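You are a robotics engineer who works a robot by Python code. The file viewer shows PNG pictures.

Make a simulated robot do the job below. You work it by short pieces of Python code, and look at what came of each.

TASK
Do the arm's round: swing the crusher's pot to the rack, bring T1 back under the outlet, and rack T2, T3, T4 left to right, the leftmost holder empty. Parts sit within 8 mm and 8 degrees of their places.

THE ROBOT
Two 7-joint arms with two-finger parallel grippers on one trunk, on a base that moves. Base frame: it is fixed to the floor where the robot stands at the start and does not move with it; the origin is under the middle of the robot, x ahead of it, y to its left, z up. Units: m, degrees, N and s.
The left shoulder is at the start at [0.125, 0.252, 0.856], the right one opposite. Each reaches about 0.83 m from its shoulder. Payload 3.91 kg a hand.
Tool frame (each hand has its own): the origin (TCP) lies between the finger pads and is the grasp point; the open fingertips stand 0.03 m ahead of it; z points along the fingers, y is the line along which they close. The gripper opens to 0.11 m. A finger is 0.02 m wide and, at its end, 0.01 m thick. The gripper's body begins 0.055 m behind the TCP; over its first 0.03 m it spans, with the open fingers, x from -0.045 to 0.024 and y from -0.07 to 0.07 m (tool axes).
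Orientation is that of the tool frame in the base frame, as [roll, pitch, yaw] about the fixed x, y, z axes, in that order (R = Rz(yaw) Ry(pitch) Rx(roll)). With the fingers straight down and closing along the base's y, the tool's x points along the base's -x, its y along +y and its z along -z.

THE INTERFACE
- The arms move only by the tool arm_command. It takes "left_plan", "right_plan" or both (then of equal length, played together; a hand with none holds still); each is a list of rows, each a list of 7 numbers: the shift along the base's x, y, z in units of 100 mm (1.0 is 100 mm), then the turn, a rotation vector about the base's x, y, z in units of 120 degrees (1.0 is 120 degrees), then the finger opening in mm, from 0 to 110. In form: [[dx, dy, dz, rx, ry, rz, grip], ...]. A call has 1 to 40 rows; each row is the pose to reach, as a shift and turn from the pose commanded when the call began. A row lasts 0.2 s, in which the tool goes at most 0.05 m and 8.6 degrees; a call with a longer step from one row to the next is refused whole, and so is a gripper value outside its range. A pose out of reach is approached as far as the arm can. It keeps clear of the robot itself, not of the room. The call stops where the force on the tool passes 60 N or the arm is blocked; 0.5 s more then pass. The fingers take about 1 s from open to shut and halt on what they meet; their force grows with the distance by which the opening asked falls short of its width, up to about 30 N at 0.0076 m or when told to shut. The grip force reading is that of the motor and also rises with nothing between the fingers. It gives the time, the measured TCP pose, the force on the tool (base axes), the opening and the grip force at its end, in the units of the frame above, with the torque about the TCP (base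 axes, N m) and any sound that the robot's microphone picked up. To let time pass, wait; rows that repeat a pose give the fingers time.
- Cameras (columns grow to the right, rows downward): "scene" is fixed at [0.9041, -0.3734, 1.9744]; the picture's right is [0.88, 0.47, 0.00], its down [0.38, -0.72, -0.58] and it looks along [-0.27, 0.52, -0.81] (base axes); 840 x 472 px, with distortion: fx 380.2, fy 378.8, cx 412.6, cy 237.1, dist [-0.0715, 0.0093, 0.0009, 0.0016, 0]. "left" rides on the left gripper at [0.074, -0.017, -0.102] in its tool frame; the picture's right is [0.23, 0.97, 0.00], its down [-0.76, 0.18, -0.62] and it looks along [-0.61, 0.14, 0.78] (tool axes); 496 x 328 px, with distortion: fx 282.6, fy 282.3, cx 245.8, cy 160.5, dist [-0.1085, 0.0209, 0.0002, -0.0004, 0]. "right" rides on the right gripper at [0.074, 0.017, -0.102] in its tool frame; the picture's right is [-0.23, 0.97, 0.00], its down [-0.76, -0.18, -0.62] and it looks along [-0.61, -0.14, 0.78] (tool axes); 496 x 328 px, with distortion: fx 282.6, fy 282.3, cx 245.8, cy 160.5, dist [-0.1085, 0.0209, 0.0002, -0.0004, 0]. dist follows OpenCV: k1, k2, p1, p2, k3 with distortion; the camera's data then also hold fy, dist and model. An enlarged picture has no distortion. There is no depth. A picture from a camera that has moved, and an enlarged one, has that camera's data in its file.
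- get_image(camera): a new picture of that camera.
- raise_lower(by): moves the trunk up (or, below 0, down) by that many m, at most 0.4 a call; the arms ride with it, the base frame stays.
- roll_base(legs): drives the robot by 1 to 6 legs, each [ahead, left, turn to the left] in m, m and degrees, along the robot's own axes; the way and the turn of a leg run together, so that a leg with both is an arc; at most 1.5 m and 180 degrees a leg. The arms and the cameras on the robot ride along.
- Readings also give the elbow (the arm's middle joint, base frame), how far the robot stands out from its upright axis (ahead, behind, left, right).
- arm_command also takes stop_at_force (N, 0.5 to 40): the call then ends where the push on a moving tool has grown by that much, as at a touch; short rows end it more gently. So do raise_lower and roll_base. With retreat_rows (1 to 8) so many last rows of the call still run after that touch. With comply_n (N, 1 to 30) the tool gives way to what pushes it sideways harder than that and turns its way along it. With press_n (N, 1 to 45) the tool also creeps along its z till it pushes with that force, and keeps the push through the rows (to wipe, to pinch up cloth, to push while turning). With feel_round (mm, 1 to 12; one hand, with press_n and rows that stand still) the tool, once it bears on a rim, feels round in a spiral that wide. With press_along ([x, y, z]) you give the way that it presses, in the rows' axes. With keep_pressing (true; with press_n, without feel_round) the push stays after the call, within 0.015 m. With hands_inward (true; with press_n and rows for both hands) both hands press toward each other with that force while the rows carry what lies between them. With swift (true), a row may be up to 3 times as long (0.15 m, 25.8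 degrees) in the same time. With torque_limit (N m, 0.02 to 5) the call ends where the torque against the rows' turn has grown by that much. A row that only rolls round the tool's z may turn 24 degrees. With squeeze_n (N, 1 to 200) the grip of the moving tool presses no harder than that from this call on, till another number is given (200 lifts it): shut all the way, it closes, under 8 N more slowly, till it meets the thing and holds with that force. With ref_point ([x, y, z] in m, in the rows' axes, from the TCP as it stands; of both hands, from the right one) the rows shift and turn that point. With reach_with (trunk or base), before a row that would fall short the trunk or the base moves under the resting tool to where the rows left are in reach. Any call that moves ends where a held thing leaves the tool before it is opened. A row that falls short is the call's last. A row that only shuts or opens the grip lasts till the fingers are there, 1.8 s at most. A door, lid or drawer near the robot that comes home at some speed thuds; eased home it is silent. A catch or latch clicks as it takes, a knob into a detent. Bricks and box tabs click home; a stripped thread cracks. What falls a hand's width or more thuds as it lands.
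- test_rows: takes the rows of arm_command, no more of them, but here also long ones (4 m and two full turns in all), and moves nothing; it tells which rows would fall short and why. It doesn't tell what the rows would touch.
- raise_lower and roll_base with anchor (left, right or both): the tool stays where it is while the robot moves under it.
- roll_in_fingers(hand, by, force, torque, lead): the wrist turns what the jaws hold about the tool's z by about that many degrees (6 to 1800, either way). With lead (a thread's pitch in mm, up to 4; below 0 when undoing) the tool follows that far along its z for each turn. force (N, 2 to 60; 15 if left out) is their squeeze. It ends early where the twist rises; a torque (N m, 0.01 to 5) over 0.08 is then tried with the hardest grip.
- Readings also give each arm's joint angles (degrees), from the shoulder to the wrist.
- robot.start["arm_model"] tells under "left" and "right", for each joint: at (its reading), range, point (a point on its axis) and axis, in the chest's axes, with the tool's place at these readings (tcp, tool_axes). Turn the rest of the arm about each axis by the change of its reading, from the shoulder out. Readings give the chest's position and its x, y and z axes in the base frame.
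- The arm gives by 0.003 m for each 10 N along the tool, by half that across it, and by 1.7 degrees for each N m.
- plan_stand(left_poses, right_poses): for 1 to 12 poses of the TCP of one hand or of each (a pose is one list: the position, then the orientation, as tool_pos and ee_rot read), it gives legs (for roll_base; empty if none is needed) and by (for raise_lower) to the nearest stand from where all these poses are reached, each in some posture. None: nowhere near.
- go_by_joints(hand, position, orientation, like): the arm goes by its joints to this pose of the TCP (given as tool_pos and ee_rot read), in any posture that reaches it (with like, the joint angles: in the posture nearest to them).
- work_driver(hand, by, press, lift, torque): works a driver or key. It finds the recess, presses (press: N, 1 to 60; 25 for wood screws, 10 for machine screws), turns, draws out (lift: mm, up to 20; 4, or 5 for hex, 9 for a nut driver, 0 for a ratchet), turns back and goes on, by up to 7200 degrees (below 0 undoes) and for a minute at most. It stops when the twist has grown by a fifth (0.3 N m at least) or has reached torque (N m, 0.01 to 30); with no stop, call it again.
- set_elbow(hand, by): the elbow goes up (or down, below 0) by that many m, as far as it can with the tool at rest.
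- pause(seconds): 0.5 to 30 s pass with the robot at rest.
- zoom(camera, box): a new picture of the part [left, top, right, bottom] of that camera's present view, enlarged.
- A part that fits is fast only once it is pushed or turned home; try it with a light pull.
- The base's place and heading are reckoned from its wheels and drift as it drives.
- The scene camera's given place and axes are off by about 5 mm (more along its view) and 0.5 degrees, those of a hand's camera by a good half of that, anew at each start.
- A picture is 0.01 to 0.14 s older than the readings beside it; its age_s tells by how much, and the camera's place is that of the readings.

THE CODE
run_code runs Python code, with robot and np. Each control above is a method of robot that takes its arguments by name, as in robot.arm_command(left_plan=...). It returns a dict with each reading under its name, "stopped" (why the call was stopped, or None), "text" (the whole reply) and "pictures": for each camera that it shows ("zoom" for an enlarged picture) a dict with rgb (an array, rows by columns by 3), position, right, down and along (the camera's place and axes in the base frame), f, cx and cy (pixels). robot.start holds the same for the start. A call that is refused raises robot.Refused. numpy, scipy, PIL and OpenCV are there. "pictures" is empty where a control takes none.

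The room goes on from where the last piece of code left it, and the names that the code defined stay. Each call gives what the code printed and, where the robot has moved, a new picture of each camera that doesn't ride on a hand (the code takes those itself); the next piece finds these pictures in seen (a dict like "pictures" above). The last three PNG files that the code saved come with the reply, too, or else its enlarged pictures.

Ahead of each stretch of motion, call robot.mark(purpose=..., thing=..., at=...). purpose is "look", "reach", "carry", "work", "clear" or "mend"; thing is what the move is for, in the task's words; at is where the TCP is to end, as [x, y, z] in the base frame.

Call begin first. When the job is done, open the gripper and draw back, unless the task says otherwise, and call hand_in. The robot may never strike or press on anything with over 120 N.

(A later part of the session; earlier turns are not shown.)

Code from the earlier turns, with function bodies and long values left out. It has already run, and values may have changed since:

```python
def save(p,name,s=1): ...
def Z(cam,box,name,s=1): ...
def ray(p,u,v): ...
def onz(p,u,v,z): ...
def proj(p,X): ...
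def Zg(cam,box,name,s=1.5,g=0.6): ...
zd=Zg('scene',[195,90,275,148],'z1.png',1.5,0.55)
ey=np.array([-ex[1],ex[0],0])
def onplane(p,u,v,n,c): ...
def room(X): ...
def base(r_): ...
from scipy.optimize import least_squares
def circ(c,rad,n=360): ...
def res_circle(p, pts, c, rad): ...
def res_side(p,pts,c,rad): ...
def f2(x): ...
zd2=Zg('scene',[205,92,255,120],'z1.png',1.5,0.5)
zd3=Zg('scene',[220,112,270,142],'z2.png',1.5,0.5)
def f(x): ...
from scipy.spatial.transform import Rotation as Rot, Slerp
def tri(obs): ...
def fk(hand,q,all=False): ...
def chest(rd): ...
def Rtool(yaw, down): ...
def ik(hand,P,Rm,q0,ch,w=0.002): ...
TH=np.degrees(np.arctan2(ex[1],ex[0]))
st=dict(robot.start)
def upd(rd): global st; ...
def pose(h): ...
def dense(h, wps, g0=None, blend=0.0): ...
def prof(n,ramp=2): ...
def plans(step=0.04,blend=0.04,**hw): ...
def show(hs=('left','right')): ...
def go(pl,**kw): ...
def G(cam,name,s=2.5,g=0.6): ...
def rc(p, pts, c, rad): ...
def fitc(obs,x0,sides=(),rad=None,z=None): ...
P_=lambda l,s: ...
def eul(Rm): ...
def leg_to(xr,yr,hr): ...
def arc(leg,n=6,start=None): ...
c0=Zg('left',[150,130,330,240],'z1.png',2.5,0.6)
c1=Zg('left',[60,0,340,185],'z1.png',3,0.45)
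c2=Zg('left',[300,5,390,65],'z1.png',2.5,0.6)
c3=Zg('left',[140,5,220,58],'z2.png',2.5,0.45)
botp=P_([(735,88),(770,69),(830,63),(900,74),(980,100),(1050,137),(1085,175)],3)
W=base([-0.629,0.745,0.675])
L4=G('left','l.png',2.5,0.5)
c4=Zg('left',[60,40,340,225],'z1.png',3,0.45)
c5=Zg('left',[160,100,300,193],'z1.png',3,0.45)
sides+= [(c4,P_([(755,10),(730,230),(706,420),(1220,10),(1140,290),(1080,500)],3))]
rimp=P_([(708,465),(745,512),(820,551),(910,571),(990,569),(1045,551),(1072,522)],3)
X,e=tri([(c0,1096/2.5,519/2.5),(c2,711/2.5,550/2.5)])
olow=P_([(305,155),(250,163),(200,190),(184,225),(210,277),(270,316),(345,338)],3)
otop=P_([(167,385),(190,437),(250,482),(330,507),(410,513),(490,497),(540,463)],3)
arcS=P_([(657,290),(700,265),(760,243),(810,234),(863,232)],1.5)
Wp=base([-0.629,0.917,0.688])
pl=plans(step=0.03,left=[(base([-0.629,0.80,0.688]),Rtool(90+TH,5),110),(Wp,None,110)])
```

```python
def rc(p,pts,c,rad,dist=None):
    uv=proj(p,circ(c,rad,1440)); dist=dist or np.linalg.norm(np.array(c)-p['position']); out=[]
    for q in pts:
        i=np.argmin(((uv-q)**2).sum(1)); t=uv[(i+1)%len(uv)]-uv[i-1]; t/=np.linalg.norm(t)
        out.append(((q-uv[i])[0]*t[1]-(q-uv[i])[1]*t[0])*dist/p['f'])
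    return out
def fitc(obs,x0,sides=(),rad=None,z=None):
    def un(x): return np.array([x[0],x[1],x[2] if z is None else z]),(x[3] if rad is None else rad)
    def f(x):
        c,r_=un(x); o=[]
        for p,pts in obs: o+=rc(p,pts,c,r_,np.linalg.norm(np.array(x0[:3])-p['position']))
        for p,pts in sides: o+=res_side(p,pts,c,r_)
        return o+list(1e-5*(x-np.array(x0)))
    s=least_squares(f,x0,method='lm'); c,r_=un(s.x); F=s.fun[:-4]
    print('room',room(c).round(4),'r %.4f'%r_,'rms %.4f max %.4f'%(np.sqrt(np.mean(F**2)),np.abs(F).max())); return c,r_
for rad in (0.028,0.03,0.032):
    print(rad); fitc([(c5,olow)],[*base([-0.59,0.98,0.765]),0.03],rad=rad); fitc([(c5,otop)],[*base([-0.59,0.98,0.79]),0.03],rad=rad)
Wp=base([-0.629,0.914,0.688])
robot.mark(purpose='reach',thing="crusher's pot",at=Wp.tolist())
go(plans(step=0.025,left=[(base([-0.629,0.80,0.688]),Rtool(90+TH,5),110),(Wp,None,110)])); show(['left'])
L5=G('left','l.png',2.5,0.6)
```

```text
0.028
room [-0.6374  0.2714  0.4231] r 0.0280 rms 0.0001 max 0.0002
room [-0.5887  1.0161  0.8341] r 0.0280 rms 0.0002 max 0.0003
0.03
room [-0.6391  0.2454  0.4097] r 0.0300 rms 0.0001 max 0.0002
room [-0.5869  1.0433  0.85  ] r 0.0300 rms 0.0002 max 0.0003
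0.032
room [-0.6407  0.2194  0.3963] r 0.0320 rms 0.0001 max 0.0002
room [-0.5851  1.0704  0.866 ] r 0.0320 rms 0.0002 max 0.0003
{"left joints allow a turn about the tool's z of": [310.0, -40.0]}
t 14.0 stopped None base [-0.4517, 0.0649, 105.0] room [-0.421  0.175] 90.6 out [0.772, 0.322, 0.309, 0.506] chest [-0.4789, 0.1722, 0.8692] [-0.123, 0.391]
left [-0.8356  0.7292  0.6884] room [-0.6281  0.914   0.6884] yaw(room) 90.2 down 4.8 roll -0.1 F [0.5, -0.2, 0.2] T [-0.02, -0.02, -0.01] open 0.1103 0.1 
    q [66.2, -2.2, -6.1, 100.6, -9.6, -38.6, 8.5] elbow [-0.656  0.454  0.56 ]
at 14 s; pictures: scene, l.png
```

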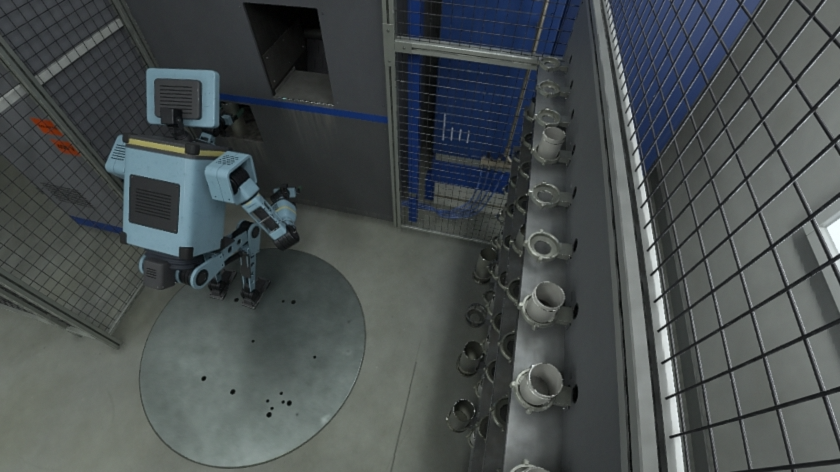

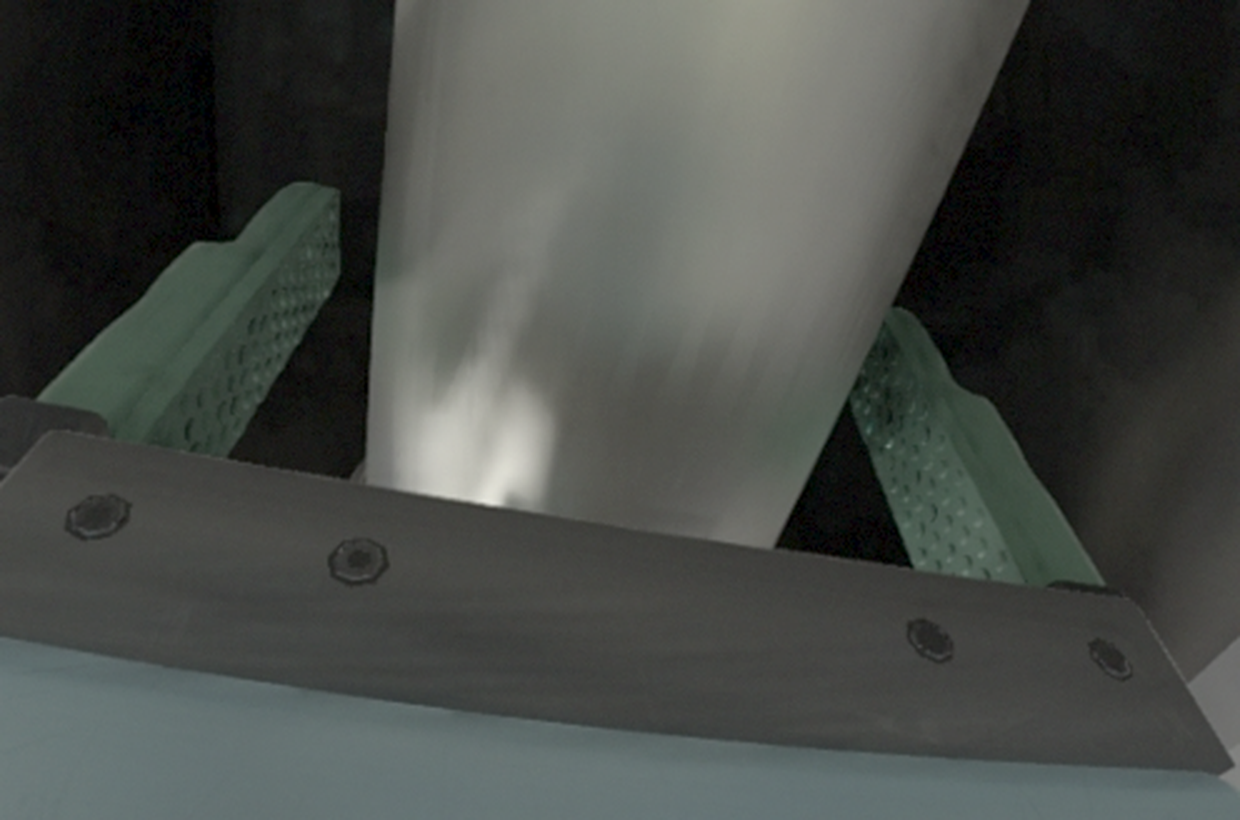

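```python
sd=P_([(395,10),(382,220),(367,450),(1025,8),(905,280),(780,538)],2.5)-0.3
s=least_squares(lambda x:res_side(L5,sd,x,0.0422),base([-0.629,0.917,0])[:2]); print(room([*s.x,0]),s.fun)
fitc([(c5,olow)],[*base([-0.591,0.976,0.783]),0.025],rad=0.025)
def grip(h,g,**kw): return go({h+'_plan':[[0,0,0,0,0,0,g]]},**kw)
if abs(room([*s.x,0])[0]-room(pose('left')[0])[0])<0.003:
    grip('left',0); show(['left'])
    G0=pose('left')
    L6=G('left','l0.png',2.5,0.6)
    p=G0[0]; W=p+base([0.035,-0.012,0.007])
    robot.mark(purpose='carry',thing="crusher's pot",at=W.tolist())
    go(plans(step=0.012,blend=0.003,left=[(p+[0,0,0.006],None,0),(W,None,0)]),); show(['left'])
    L7=G('left','l.png',2.5,0.6)
```

```text
[-0.6288  0.9206  0.    ] [ 0.0001 -0.0003  0.0001 -0.0004  0.0001  0.0003]
room [-0.5935  0.9605  0.778 ] r 0.0250 rms 0.0001 max 0.0002
{'left_mean force': [-0.71, -0.58, 0.1], 'right_mean force': [0.26, 0.04, 0.05], "left joints allow a turn about the tool's z of": [310.0, -40.0]}
t 15.1 stopped None base [-0.4517, 0.0649, 105.0] room [-0.421  0.175] 90.6 out [0.772, 0.322, 0.309, 0.506] chest [-0.479, 0.172, 0.8692] [-0.123, 0.391]
left [-0.8357  0.7292  0.6886] room [-0.6282  0.9141  0.6886] yaw(room) 90.2 down 4.8 roll -0.0 F [-1.3, -1.2, -0.3] T [-0.07, 0.02, 0.03] open 0.0846 30.0 
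    q [66.2, -2.2, -6.0, 100.6, -9.8, -38.7, 8.5] elbow [-0.656  0.454  0.56 ]
{"left joints allow a turn about the tool's z of": [310.0, -30.0]}
t 16.7 stopped None base [-0.4517, 0.0649, 105.0] room [-0.421  0.175] 90.6 out [0.76, 0.322, 0.314, 0.506] chest [-0.4786, 0.1721, 0.8695] [-0.123, 0.391]
left [-0.8002  0.7256  0.6956] room [-0.5947  0.9017  0.6956] yaw(room) 90.1 down 5.0 roll -0.1 F [0.5, -0.4, -7.7] T [-0.09, 0.0, 0.0] open 0.0846 29.7 
    q [65.1, -7.3, -7.8, 103.0, -15.3, -40.8, 8.8] elbow [-0.628  0.444  0.56 ]
at 17 s; pictures: scene, l0.png, l.png
```

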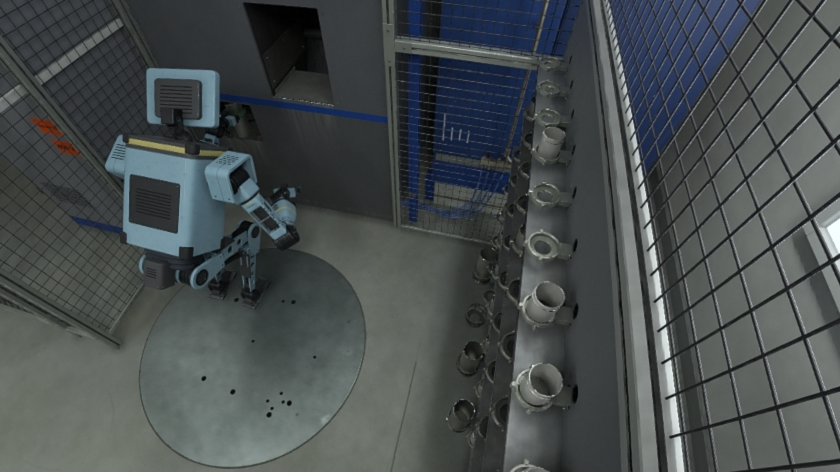

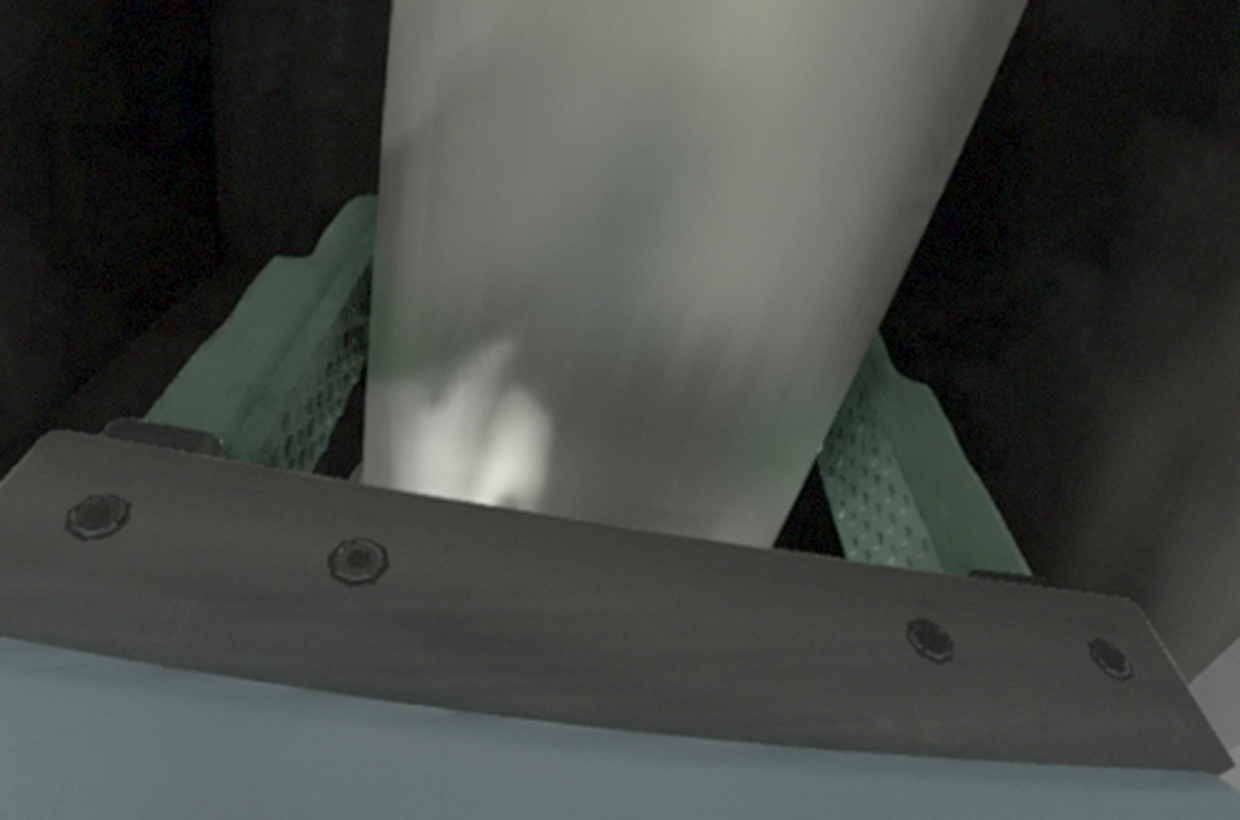

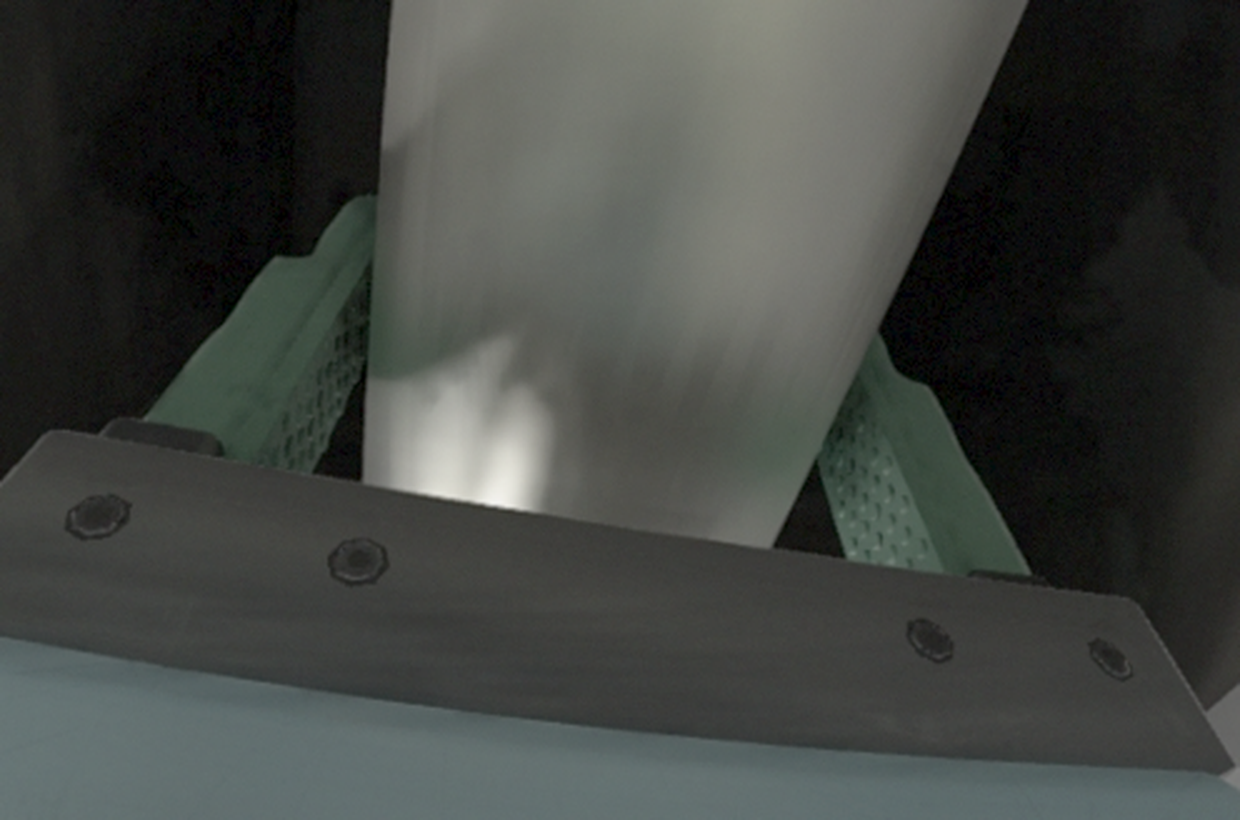

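```python
Rl=G0[1]
W=base([-0.645,0.68,0.52])
pl=plans(step=0.03,blend=0.04,left=[(base([-0.592,0.86,0.701]),Rl,0),(base([-0.592,0.735,0.701]),Rl,0),(W,Rl,0)])
print(robot.test_rows(**pl)['text'],len(pl['left_plan']))
robot.mark(purpose='carry',thing="crusher's pot",at=W.tolist())
go(pl); show()
L8=G('left','l.png',2.5,0.6)
n0=Zg('scene',[205,92,275,145],'z1.png',1.5,0.5)
for xx in (0.15,0.2,0.25):
    ch=(np.array([xx+0.13,0.016,0.76]),Rot.from_euler('y',52,degrees=True).as_matrix())
    for P in ([0.905,0.016,0.293],[0.905,0.016,0.38]):
        print(xx,ik('left',P,Rtool(-20,5),np.array([50,0,-5,90,0,0,0.]),ch))
```

```text
every row is in reach 14
{"left joints allow a turn about the tool's z of": [270.0, -50.0]}
t 20.6 stopped None base [-0.4517, 0.0649, 105.0] room [-0.421  0.175] 90.6 out [0.539, 0.322, 0.309, 0.506] chest [-0.4787, 0.172, 0.8693] [-0.123, 0.391]
left [-0.794   0.4989  0.5198] room [-0.645   0.6806  0.5198] yaw(room) 90.0 down 4.8 roll -0.1 F [0.1, -0.5, -7.7] T [-0.1, -0.04, 0.04] open 0.0846 30.3 
    q [18.3, -1.9, -4.3, 119.5, -18.5, -9.4, 15.1] elbow [-0.658  0.188  0.542]
right [-0.371   0.583   0.4195] room [-0.2144  0.6569  0.4195] yaw(room) 108.6 down 33.9 roll 0.1 F [0.0, -0.3, -0.1] T [0.02, 0.02, 0.01] open 0.1098 0.0 
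    q [28.6, 34.3, -27.0, 116.4, -5.4, -34.1, 33.3] elbow [0.009 0.254 0.577]
0.15 (array([ 90.5551, -15.9853,  -9.6921,  13.0544,  -3.5541,  30.8862,  -3.2929]), np.float64(1.2174460286766742e-05), np.float64(0.0020509560292244207), array([0.514 , 0.1715, 0.5135]))
0.15 (array([ 74.7613, -12.6943, -15.7763,  58.7071,  -2.6483,   0.8552,  -2.5214]), np.float64(2.3577146875418358e-07), np.float64(2.78170682177751e-05), array([0.4439, 0.1869, 0.4576]))
0.2 (array([ 70.3055, -13.3409, -14.4857,  47.5404,  -4.4118,  16.0601,  -3.5668]), np.float64(4.200002944659056e-07), np.float64(8.912995921093752e-05), array([0.4711, 0.1839, 0.4475]))
0.2 (array([ 64.5146, -12.3718, -17.0901,  72.6462,  -3.8084,  -3.4019,  -4.0328]), np.float64(1.0023383608069729e-07), np.float64(7.13183869319323e-06), array([0.4404, 0.1881, 0.4349]))
0.25 (array([ 59.4785, -12.4311, -16.3391,  61.9601,  -5.0379,  12.0169,  -4.8813]), np.float64(1.9848943594395857e-07), np.float64(5.000793558229626e-05), array([0.4629, 0.1881, 0.4275]))
0.25 (array([ 55.2688, -12.1823, -18.5931,  83.4928,  -5.2409,  -5.5887,  -5.2303]), np.float64(4.007873490422145e-08), np.float64(1.1223692519942618e-05), array([0.4392, 0.1884, 0.4231]))
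at 21 s; pictures: scene, l.png, z1.png
```

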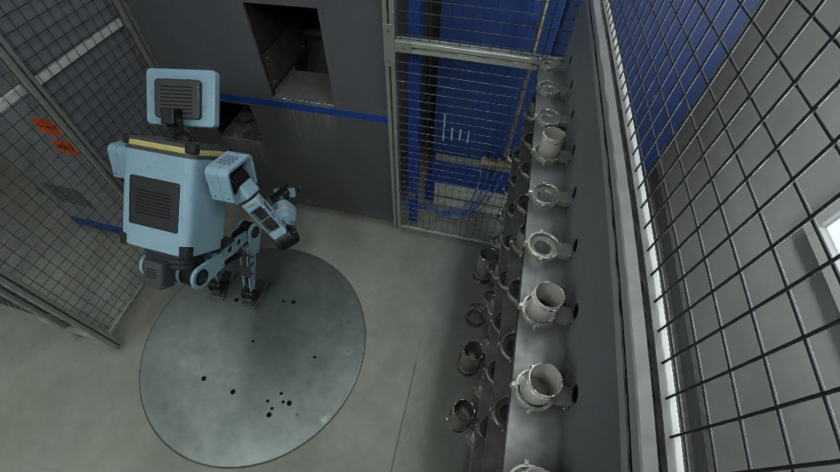

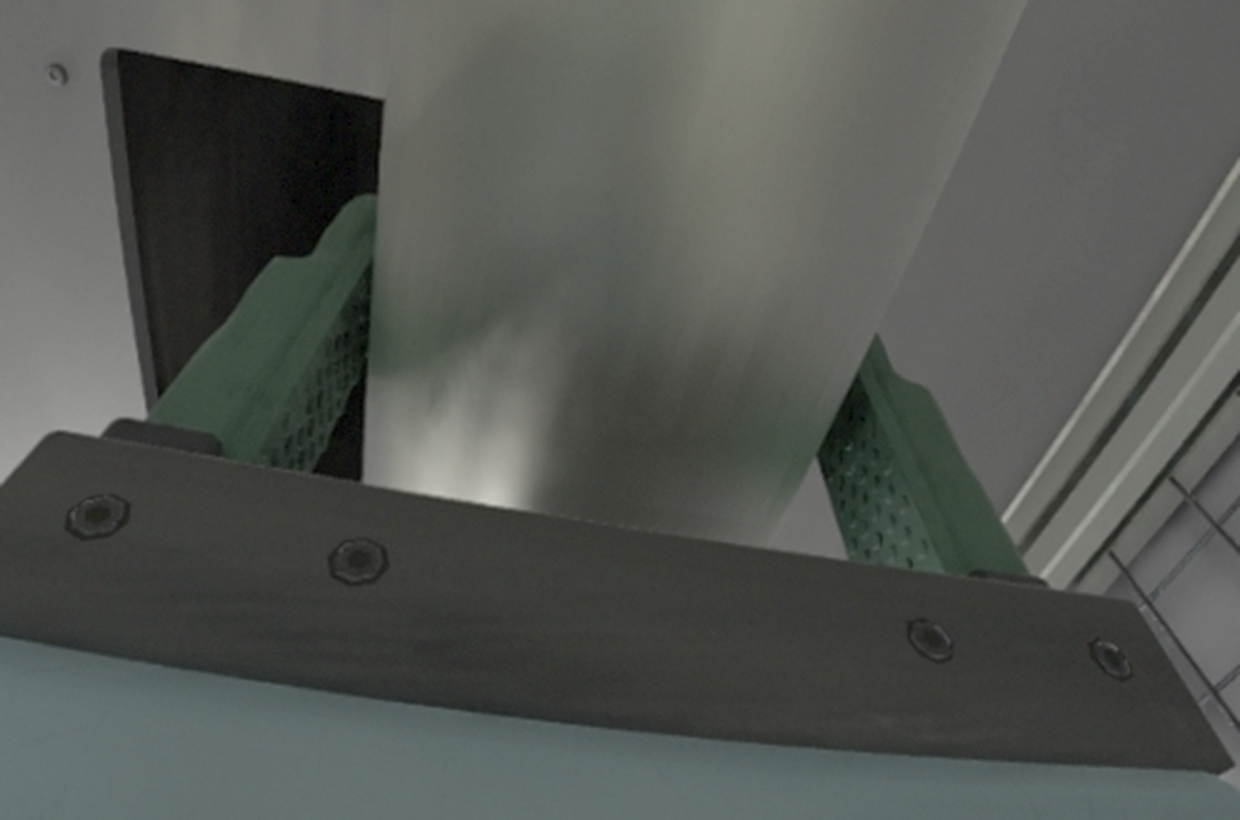

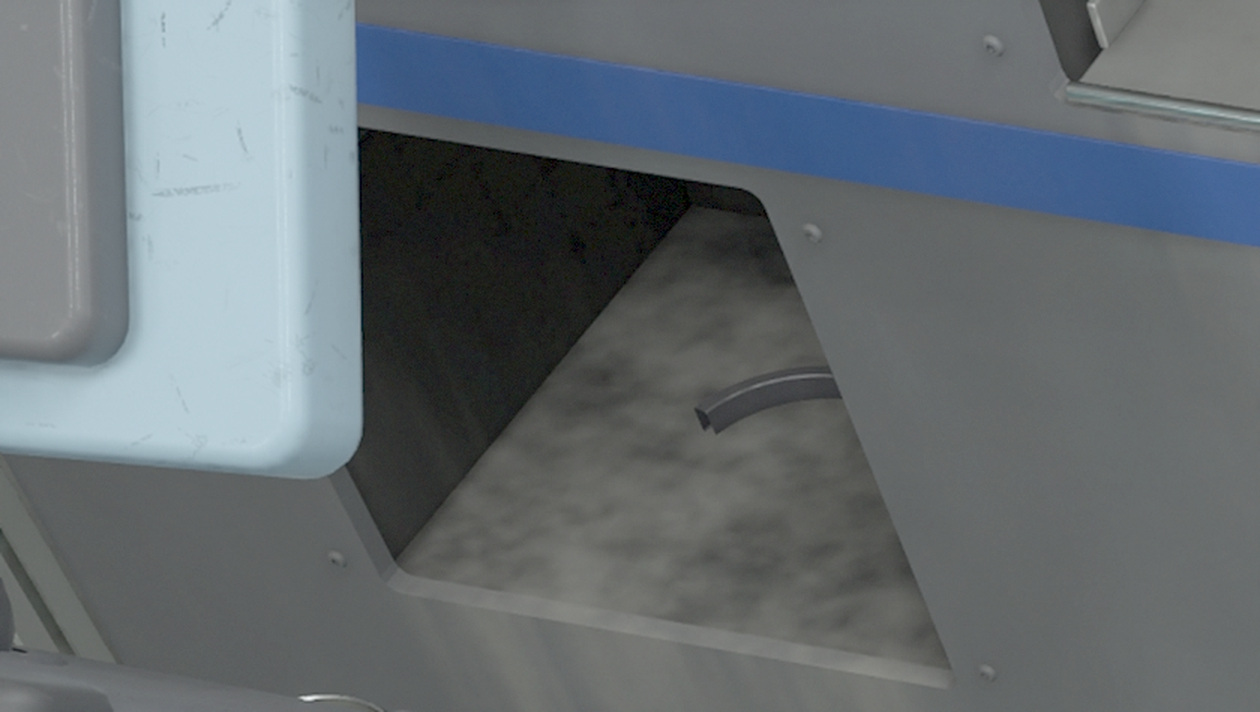

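```python
c6=Zg('left',[5,5,95,65],'z1.png',2.5,0.6)
n1=Zg('scene',[232,108,264,130],'z2.png',1.5,0.5)
def legs_via(wps):
    global st
    keep=st['robot x, y, heading']; legs=[]; path=[]
    for w in wps:
        lg=leg_to(*w); legs.append(lg); path+=list(arc(lg,6))
        st['robot x, y, heading']=[*base([w[0],w[1],0])[:2],w[2]+TH]
    st['robot x, y, heading']=keep; return legs,np.array(path)
def rel(P):
    x,y,h=st['robot x, y, heading']; a=-np.radians(h); d=np.array(P[:2])-[x,y]
    return np.array([d[0]*np.cos(a)-d[1]*np.sin(a),d[0]*np.sin(a)+d[1]*np.cos(a)])
def sweep(path):
    pts=[(rel(pose(h)[0]),0.08) for h in ('left','right')]+[(rel(st[h+'_elbow']),0.08) for h in ('left','right')]+[(np.array([-st['stands out'][1],s_*0.25]),0) for s_ in (1,-1)]
    for x,y,h in path:
        a=np.radians(h); M=np.array([[np.cos(a),-np.sin(a)],[np.sin(a),np.cos(a)]])
        Q=[(M@p+[x,y],r_) for p,r_ in pts]
        print('%.2f %.2f %.0f | x %.2f..%.2f y %.2f..%.2f'%(x,y,h,min(q[0]-r_ for q,r_ in Q),max(q[0]+r_ for q,r_ in Q),min(q[1]-r_ for q,r_ in Q),max(q[1]+r_ for q,r_ in Q)))
legs,path=legs_via([(-0.17,0.04,45),(0.20,0.016,0)]); print(legs); sweep(path)
```

```text
[[-0.03097613106916628, -0.2914490368759797, -45.605477477437205], [0.341357218157583, -0.16805208700377247, -45.0]]
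-0.37 0.17 83 | x -0.69..0.14 y -0.18..0.78
-0.33 0.15 75 | x -0.65..0.19 y -0.22..0.78
-0.28 0.13 68 | x -0.64..0.22 y -0.26..0.77
-0.24 0.11 60 | x -0.62..0.26 y -0.30..0.74
-0.20 0.08 53 | x -0.60..0.34 y -0.33..0.69
-0.17 0.04 45 | x -0.57..0.40 y -0.36..0.63
-0.11 0.06 38 | x -0.52..0.48 y -0.34..0.62
-0.05 0.06 30 | x -0.45..0.56 y -0.35..0.59
0.02 0.06 23 | x -0.38..0.62 y -0.38..0.54
0.08 0.06 15 | x -0.30..0.68 y -0.42..0.48
0.14 0.04 8 | x -0.21..0.72 y -0.46..0.40
0.20 0.02 0 | x -0.12..0.79 y -0.49..0.33
at 21 s; pictures: z1.png, z2.png
```

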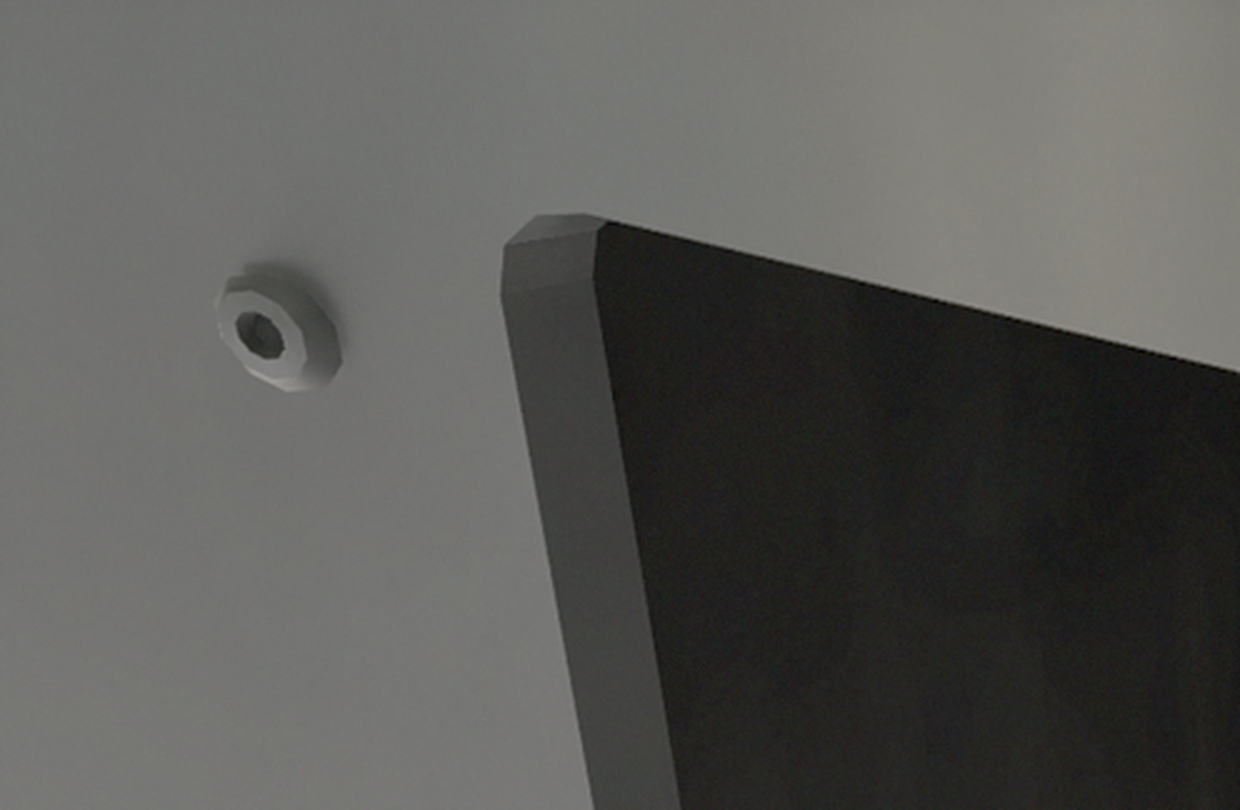

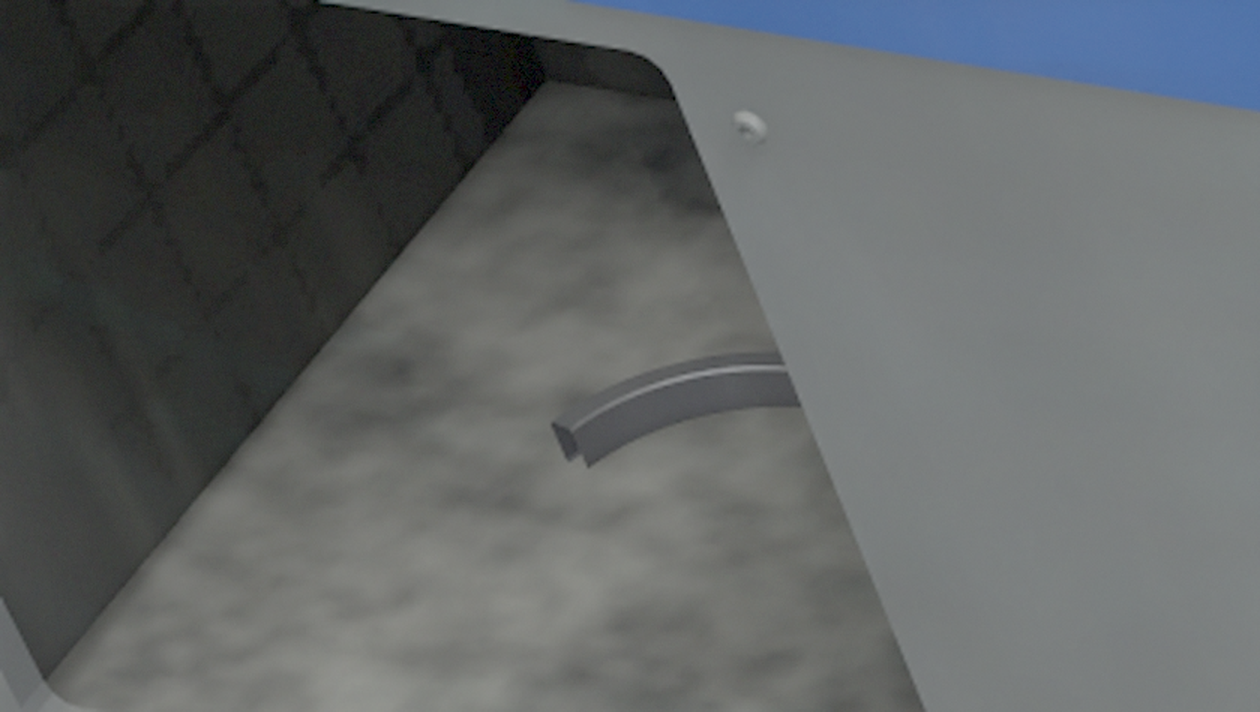

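```python
ST_CR=dict(st)
robot.mark(purpose='carry',thing="crusher's pot",at=base([0.708,0.235,0.52]).tolist())
upd(robot.roll_base(legs=legs)); show()
R9=G('right','r.png'); L9=G('left','l.png')
s9=Zg('scene',[380,260,520,440],'z1.png',2,0.6)
```

```text
t 26.1 stopped None base [0.1738, 0.0577, 14.3] room [0.183 0.013] -0.1 out [0.539, 0.322, 0.309, 0.506] chest [0.2822, 0.0842, 0.8702] [-0.123, 0.391]
left [0.6133 0.3951 0.5199] room [0.6923 0.2302 0.5199] yaw(room) -0.7 down 4.7 roll -0.1 F [0.4, -0.4, -7.9] T [0.01, 0.07, 0.01] open 0.0846 29.7 
    q [18.3, -1.8, -4.3, 119.5, -18.5, -9.4, 15.1] elbow [0.197 0.248 0.541]
right [ 0.691  -0.0292  0.4186] room [ 0.662  -0.2001  0.4186] yaw(room) 17.7 down 34.0 roll 0.1 F [0.4, -1.0, -0.4] T [0.02, 0.05, -0.02] open 0.1098 0.0 
    q [28.6, 34.4, -27.0, 116.4, -5.4, -34.1, 33.3] elbow [ 0.26  -0.416  0.576]
at 26 s; pictures: scene, r.png, l.png, z1.png
```

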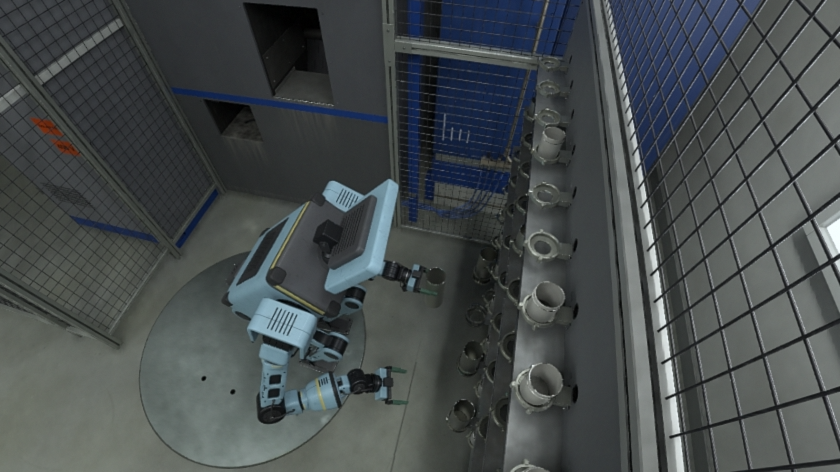

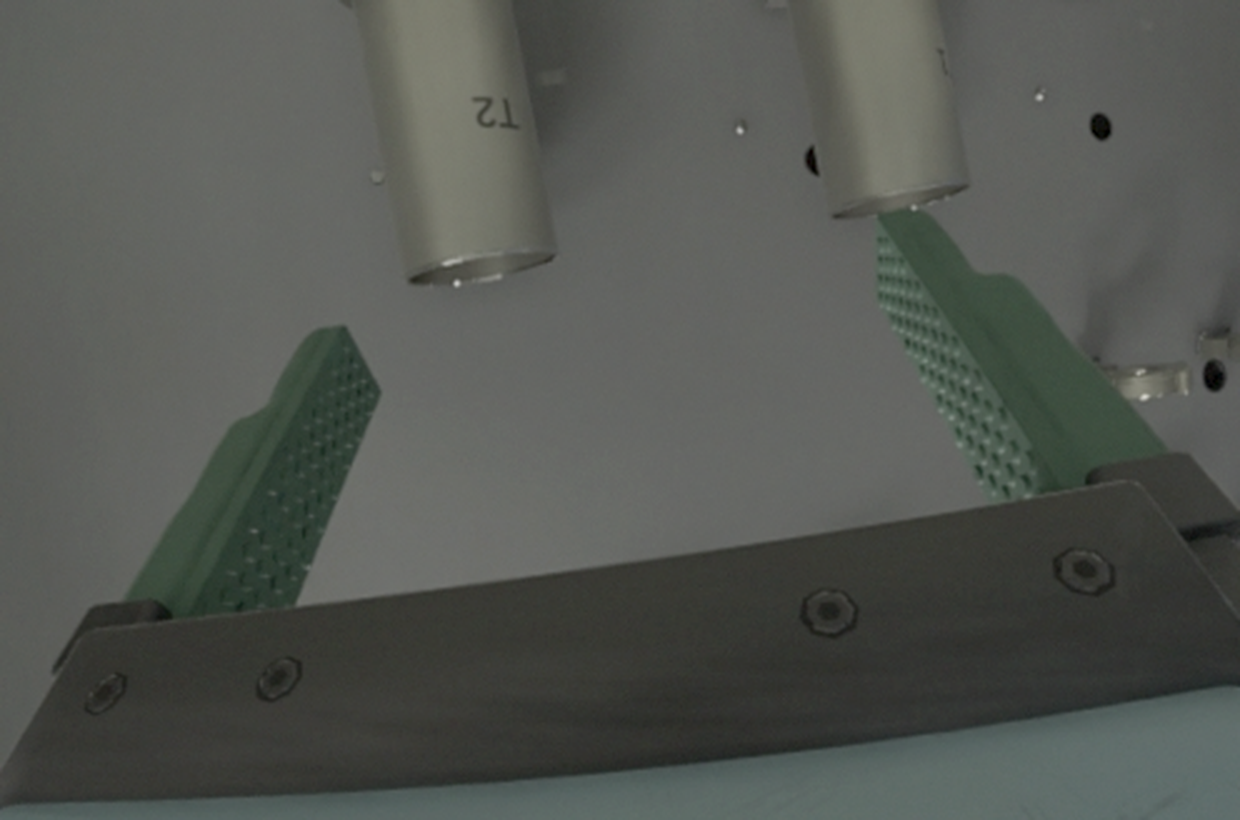

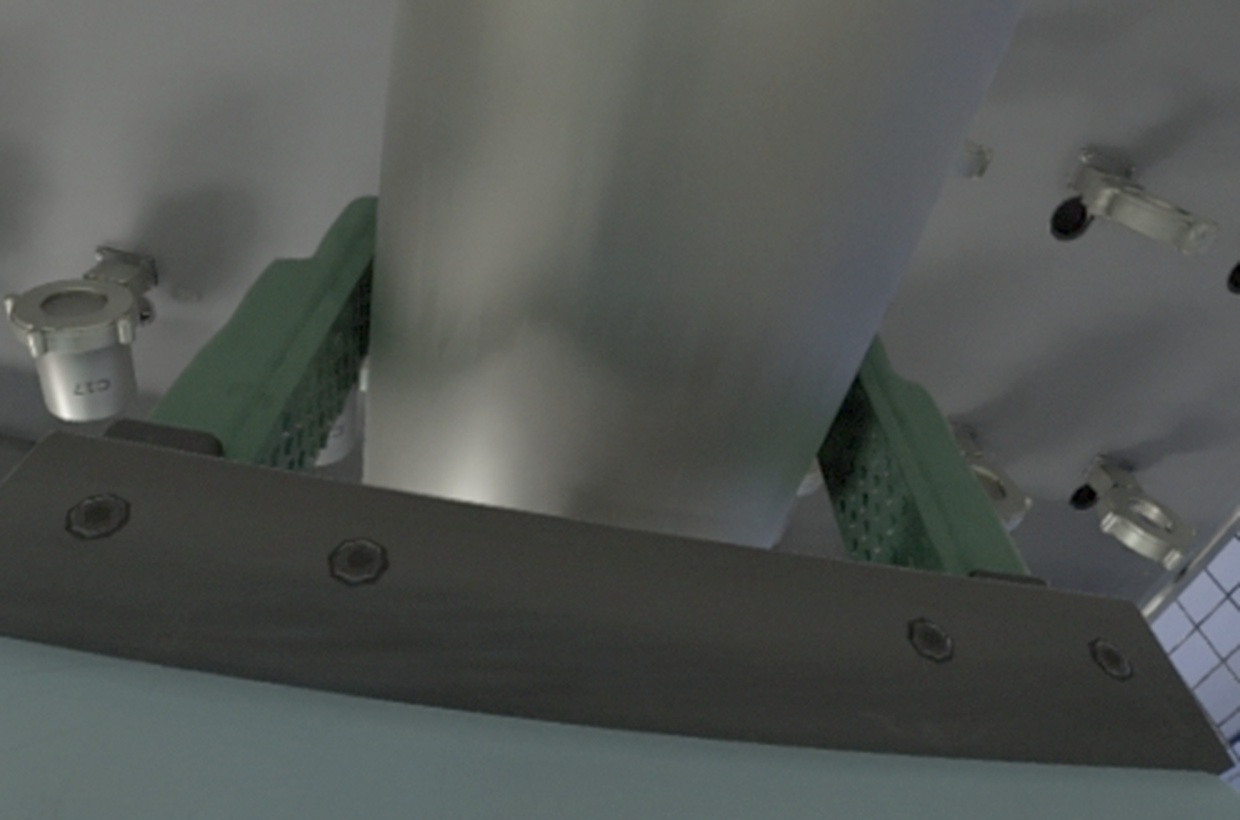

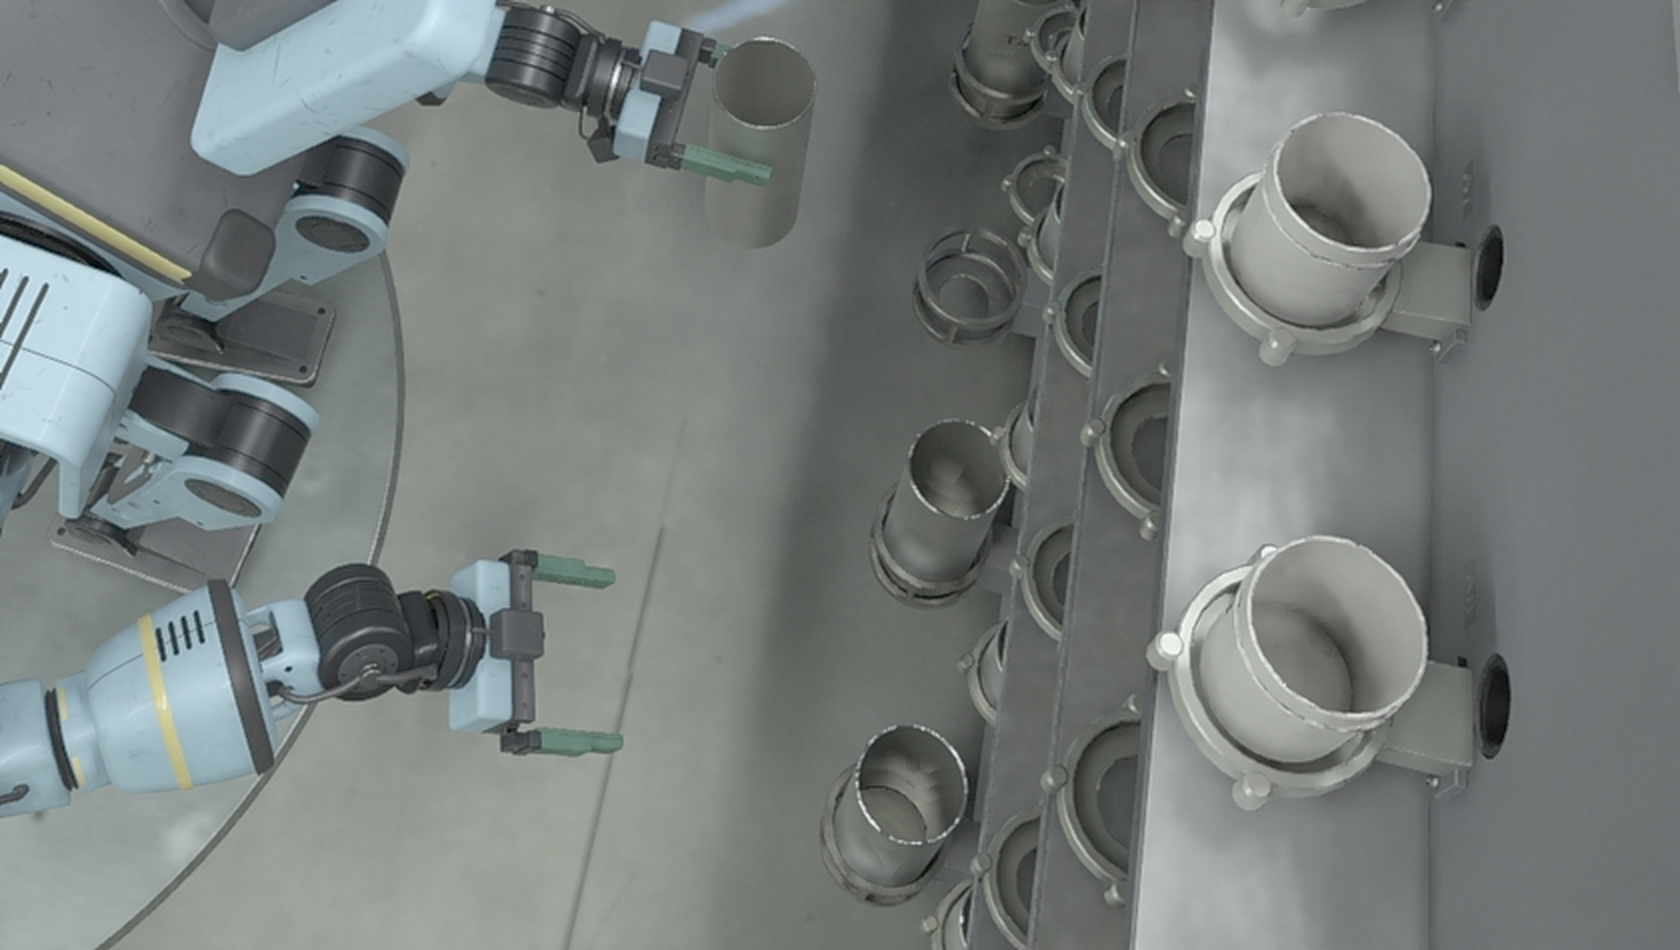

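```python
ta=Zg('right',[290,10,430,102],'z0.png',2.5,0.6)
robot.mark(purpose='reach',thing="T1",at=(pose('right')[0]-[0,0,0.11]).tolist())
upd(robot.raise_lower(by=-0.11)); show()
R10=G('right','r.png')
tb=Zg('right',[270,0,430,106],'z1.png',2.5,0.6)
```

```text
t 28.3 stopped the held thing left the tool; the commanded pose is now the measured one base [0.1743, 0.0576, 14.2] room [0.183 0.012] -0.2 out [0.538, 0.31, 0.31, 0.462] chest [0.3106, 0.0902, 0.7653] [-0.013, 0.501]
left [0.6142 0.3949 0.4139] room [0.6931 0.2298 0.4139] yaw(room) -0.8 down 4.3 roll -0.0 F [-0.3, -0.3, 0.2] T [0.02, 0.02, 0.01] open 0.0595 0.0 
    q [17.0, -3.4, -3.4, 122.4, -11.1, -6.3, 6.5] elbow [0.195 0.242 0.45 ]
right [ 0.6909 -0.0289  0.3102] room [ 0.662  -0.1997  0.3102] yaw(room) 17.8 down 34.1 roll 0.1 F [0.0, 0.1, -0.2] T [0.01, -0.03, 0.02] open 0.1098 0.0 
    q [23.2, 25.9, -17.7, 119.2, 1.0, -32.1, 16.7] elbow [ 0.236 -0.377  0.461]
at 29 s; pictures: scene, z0.png, r.png, z1.png
```

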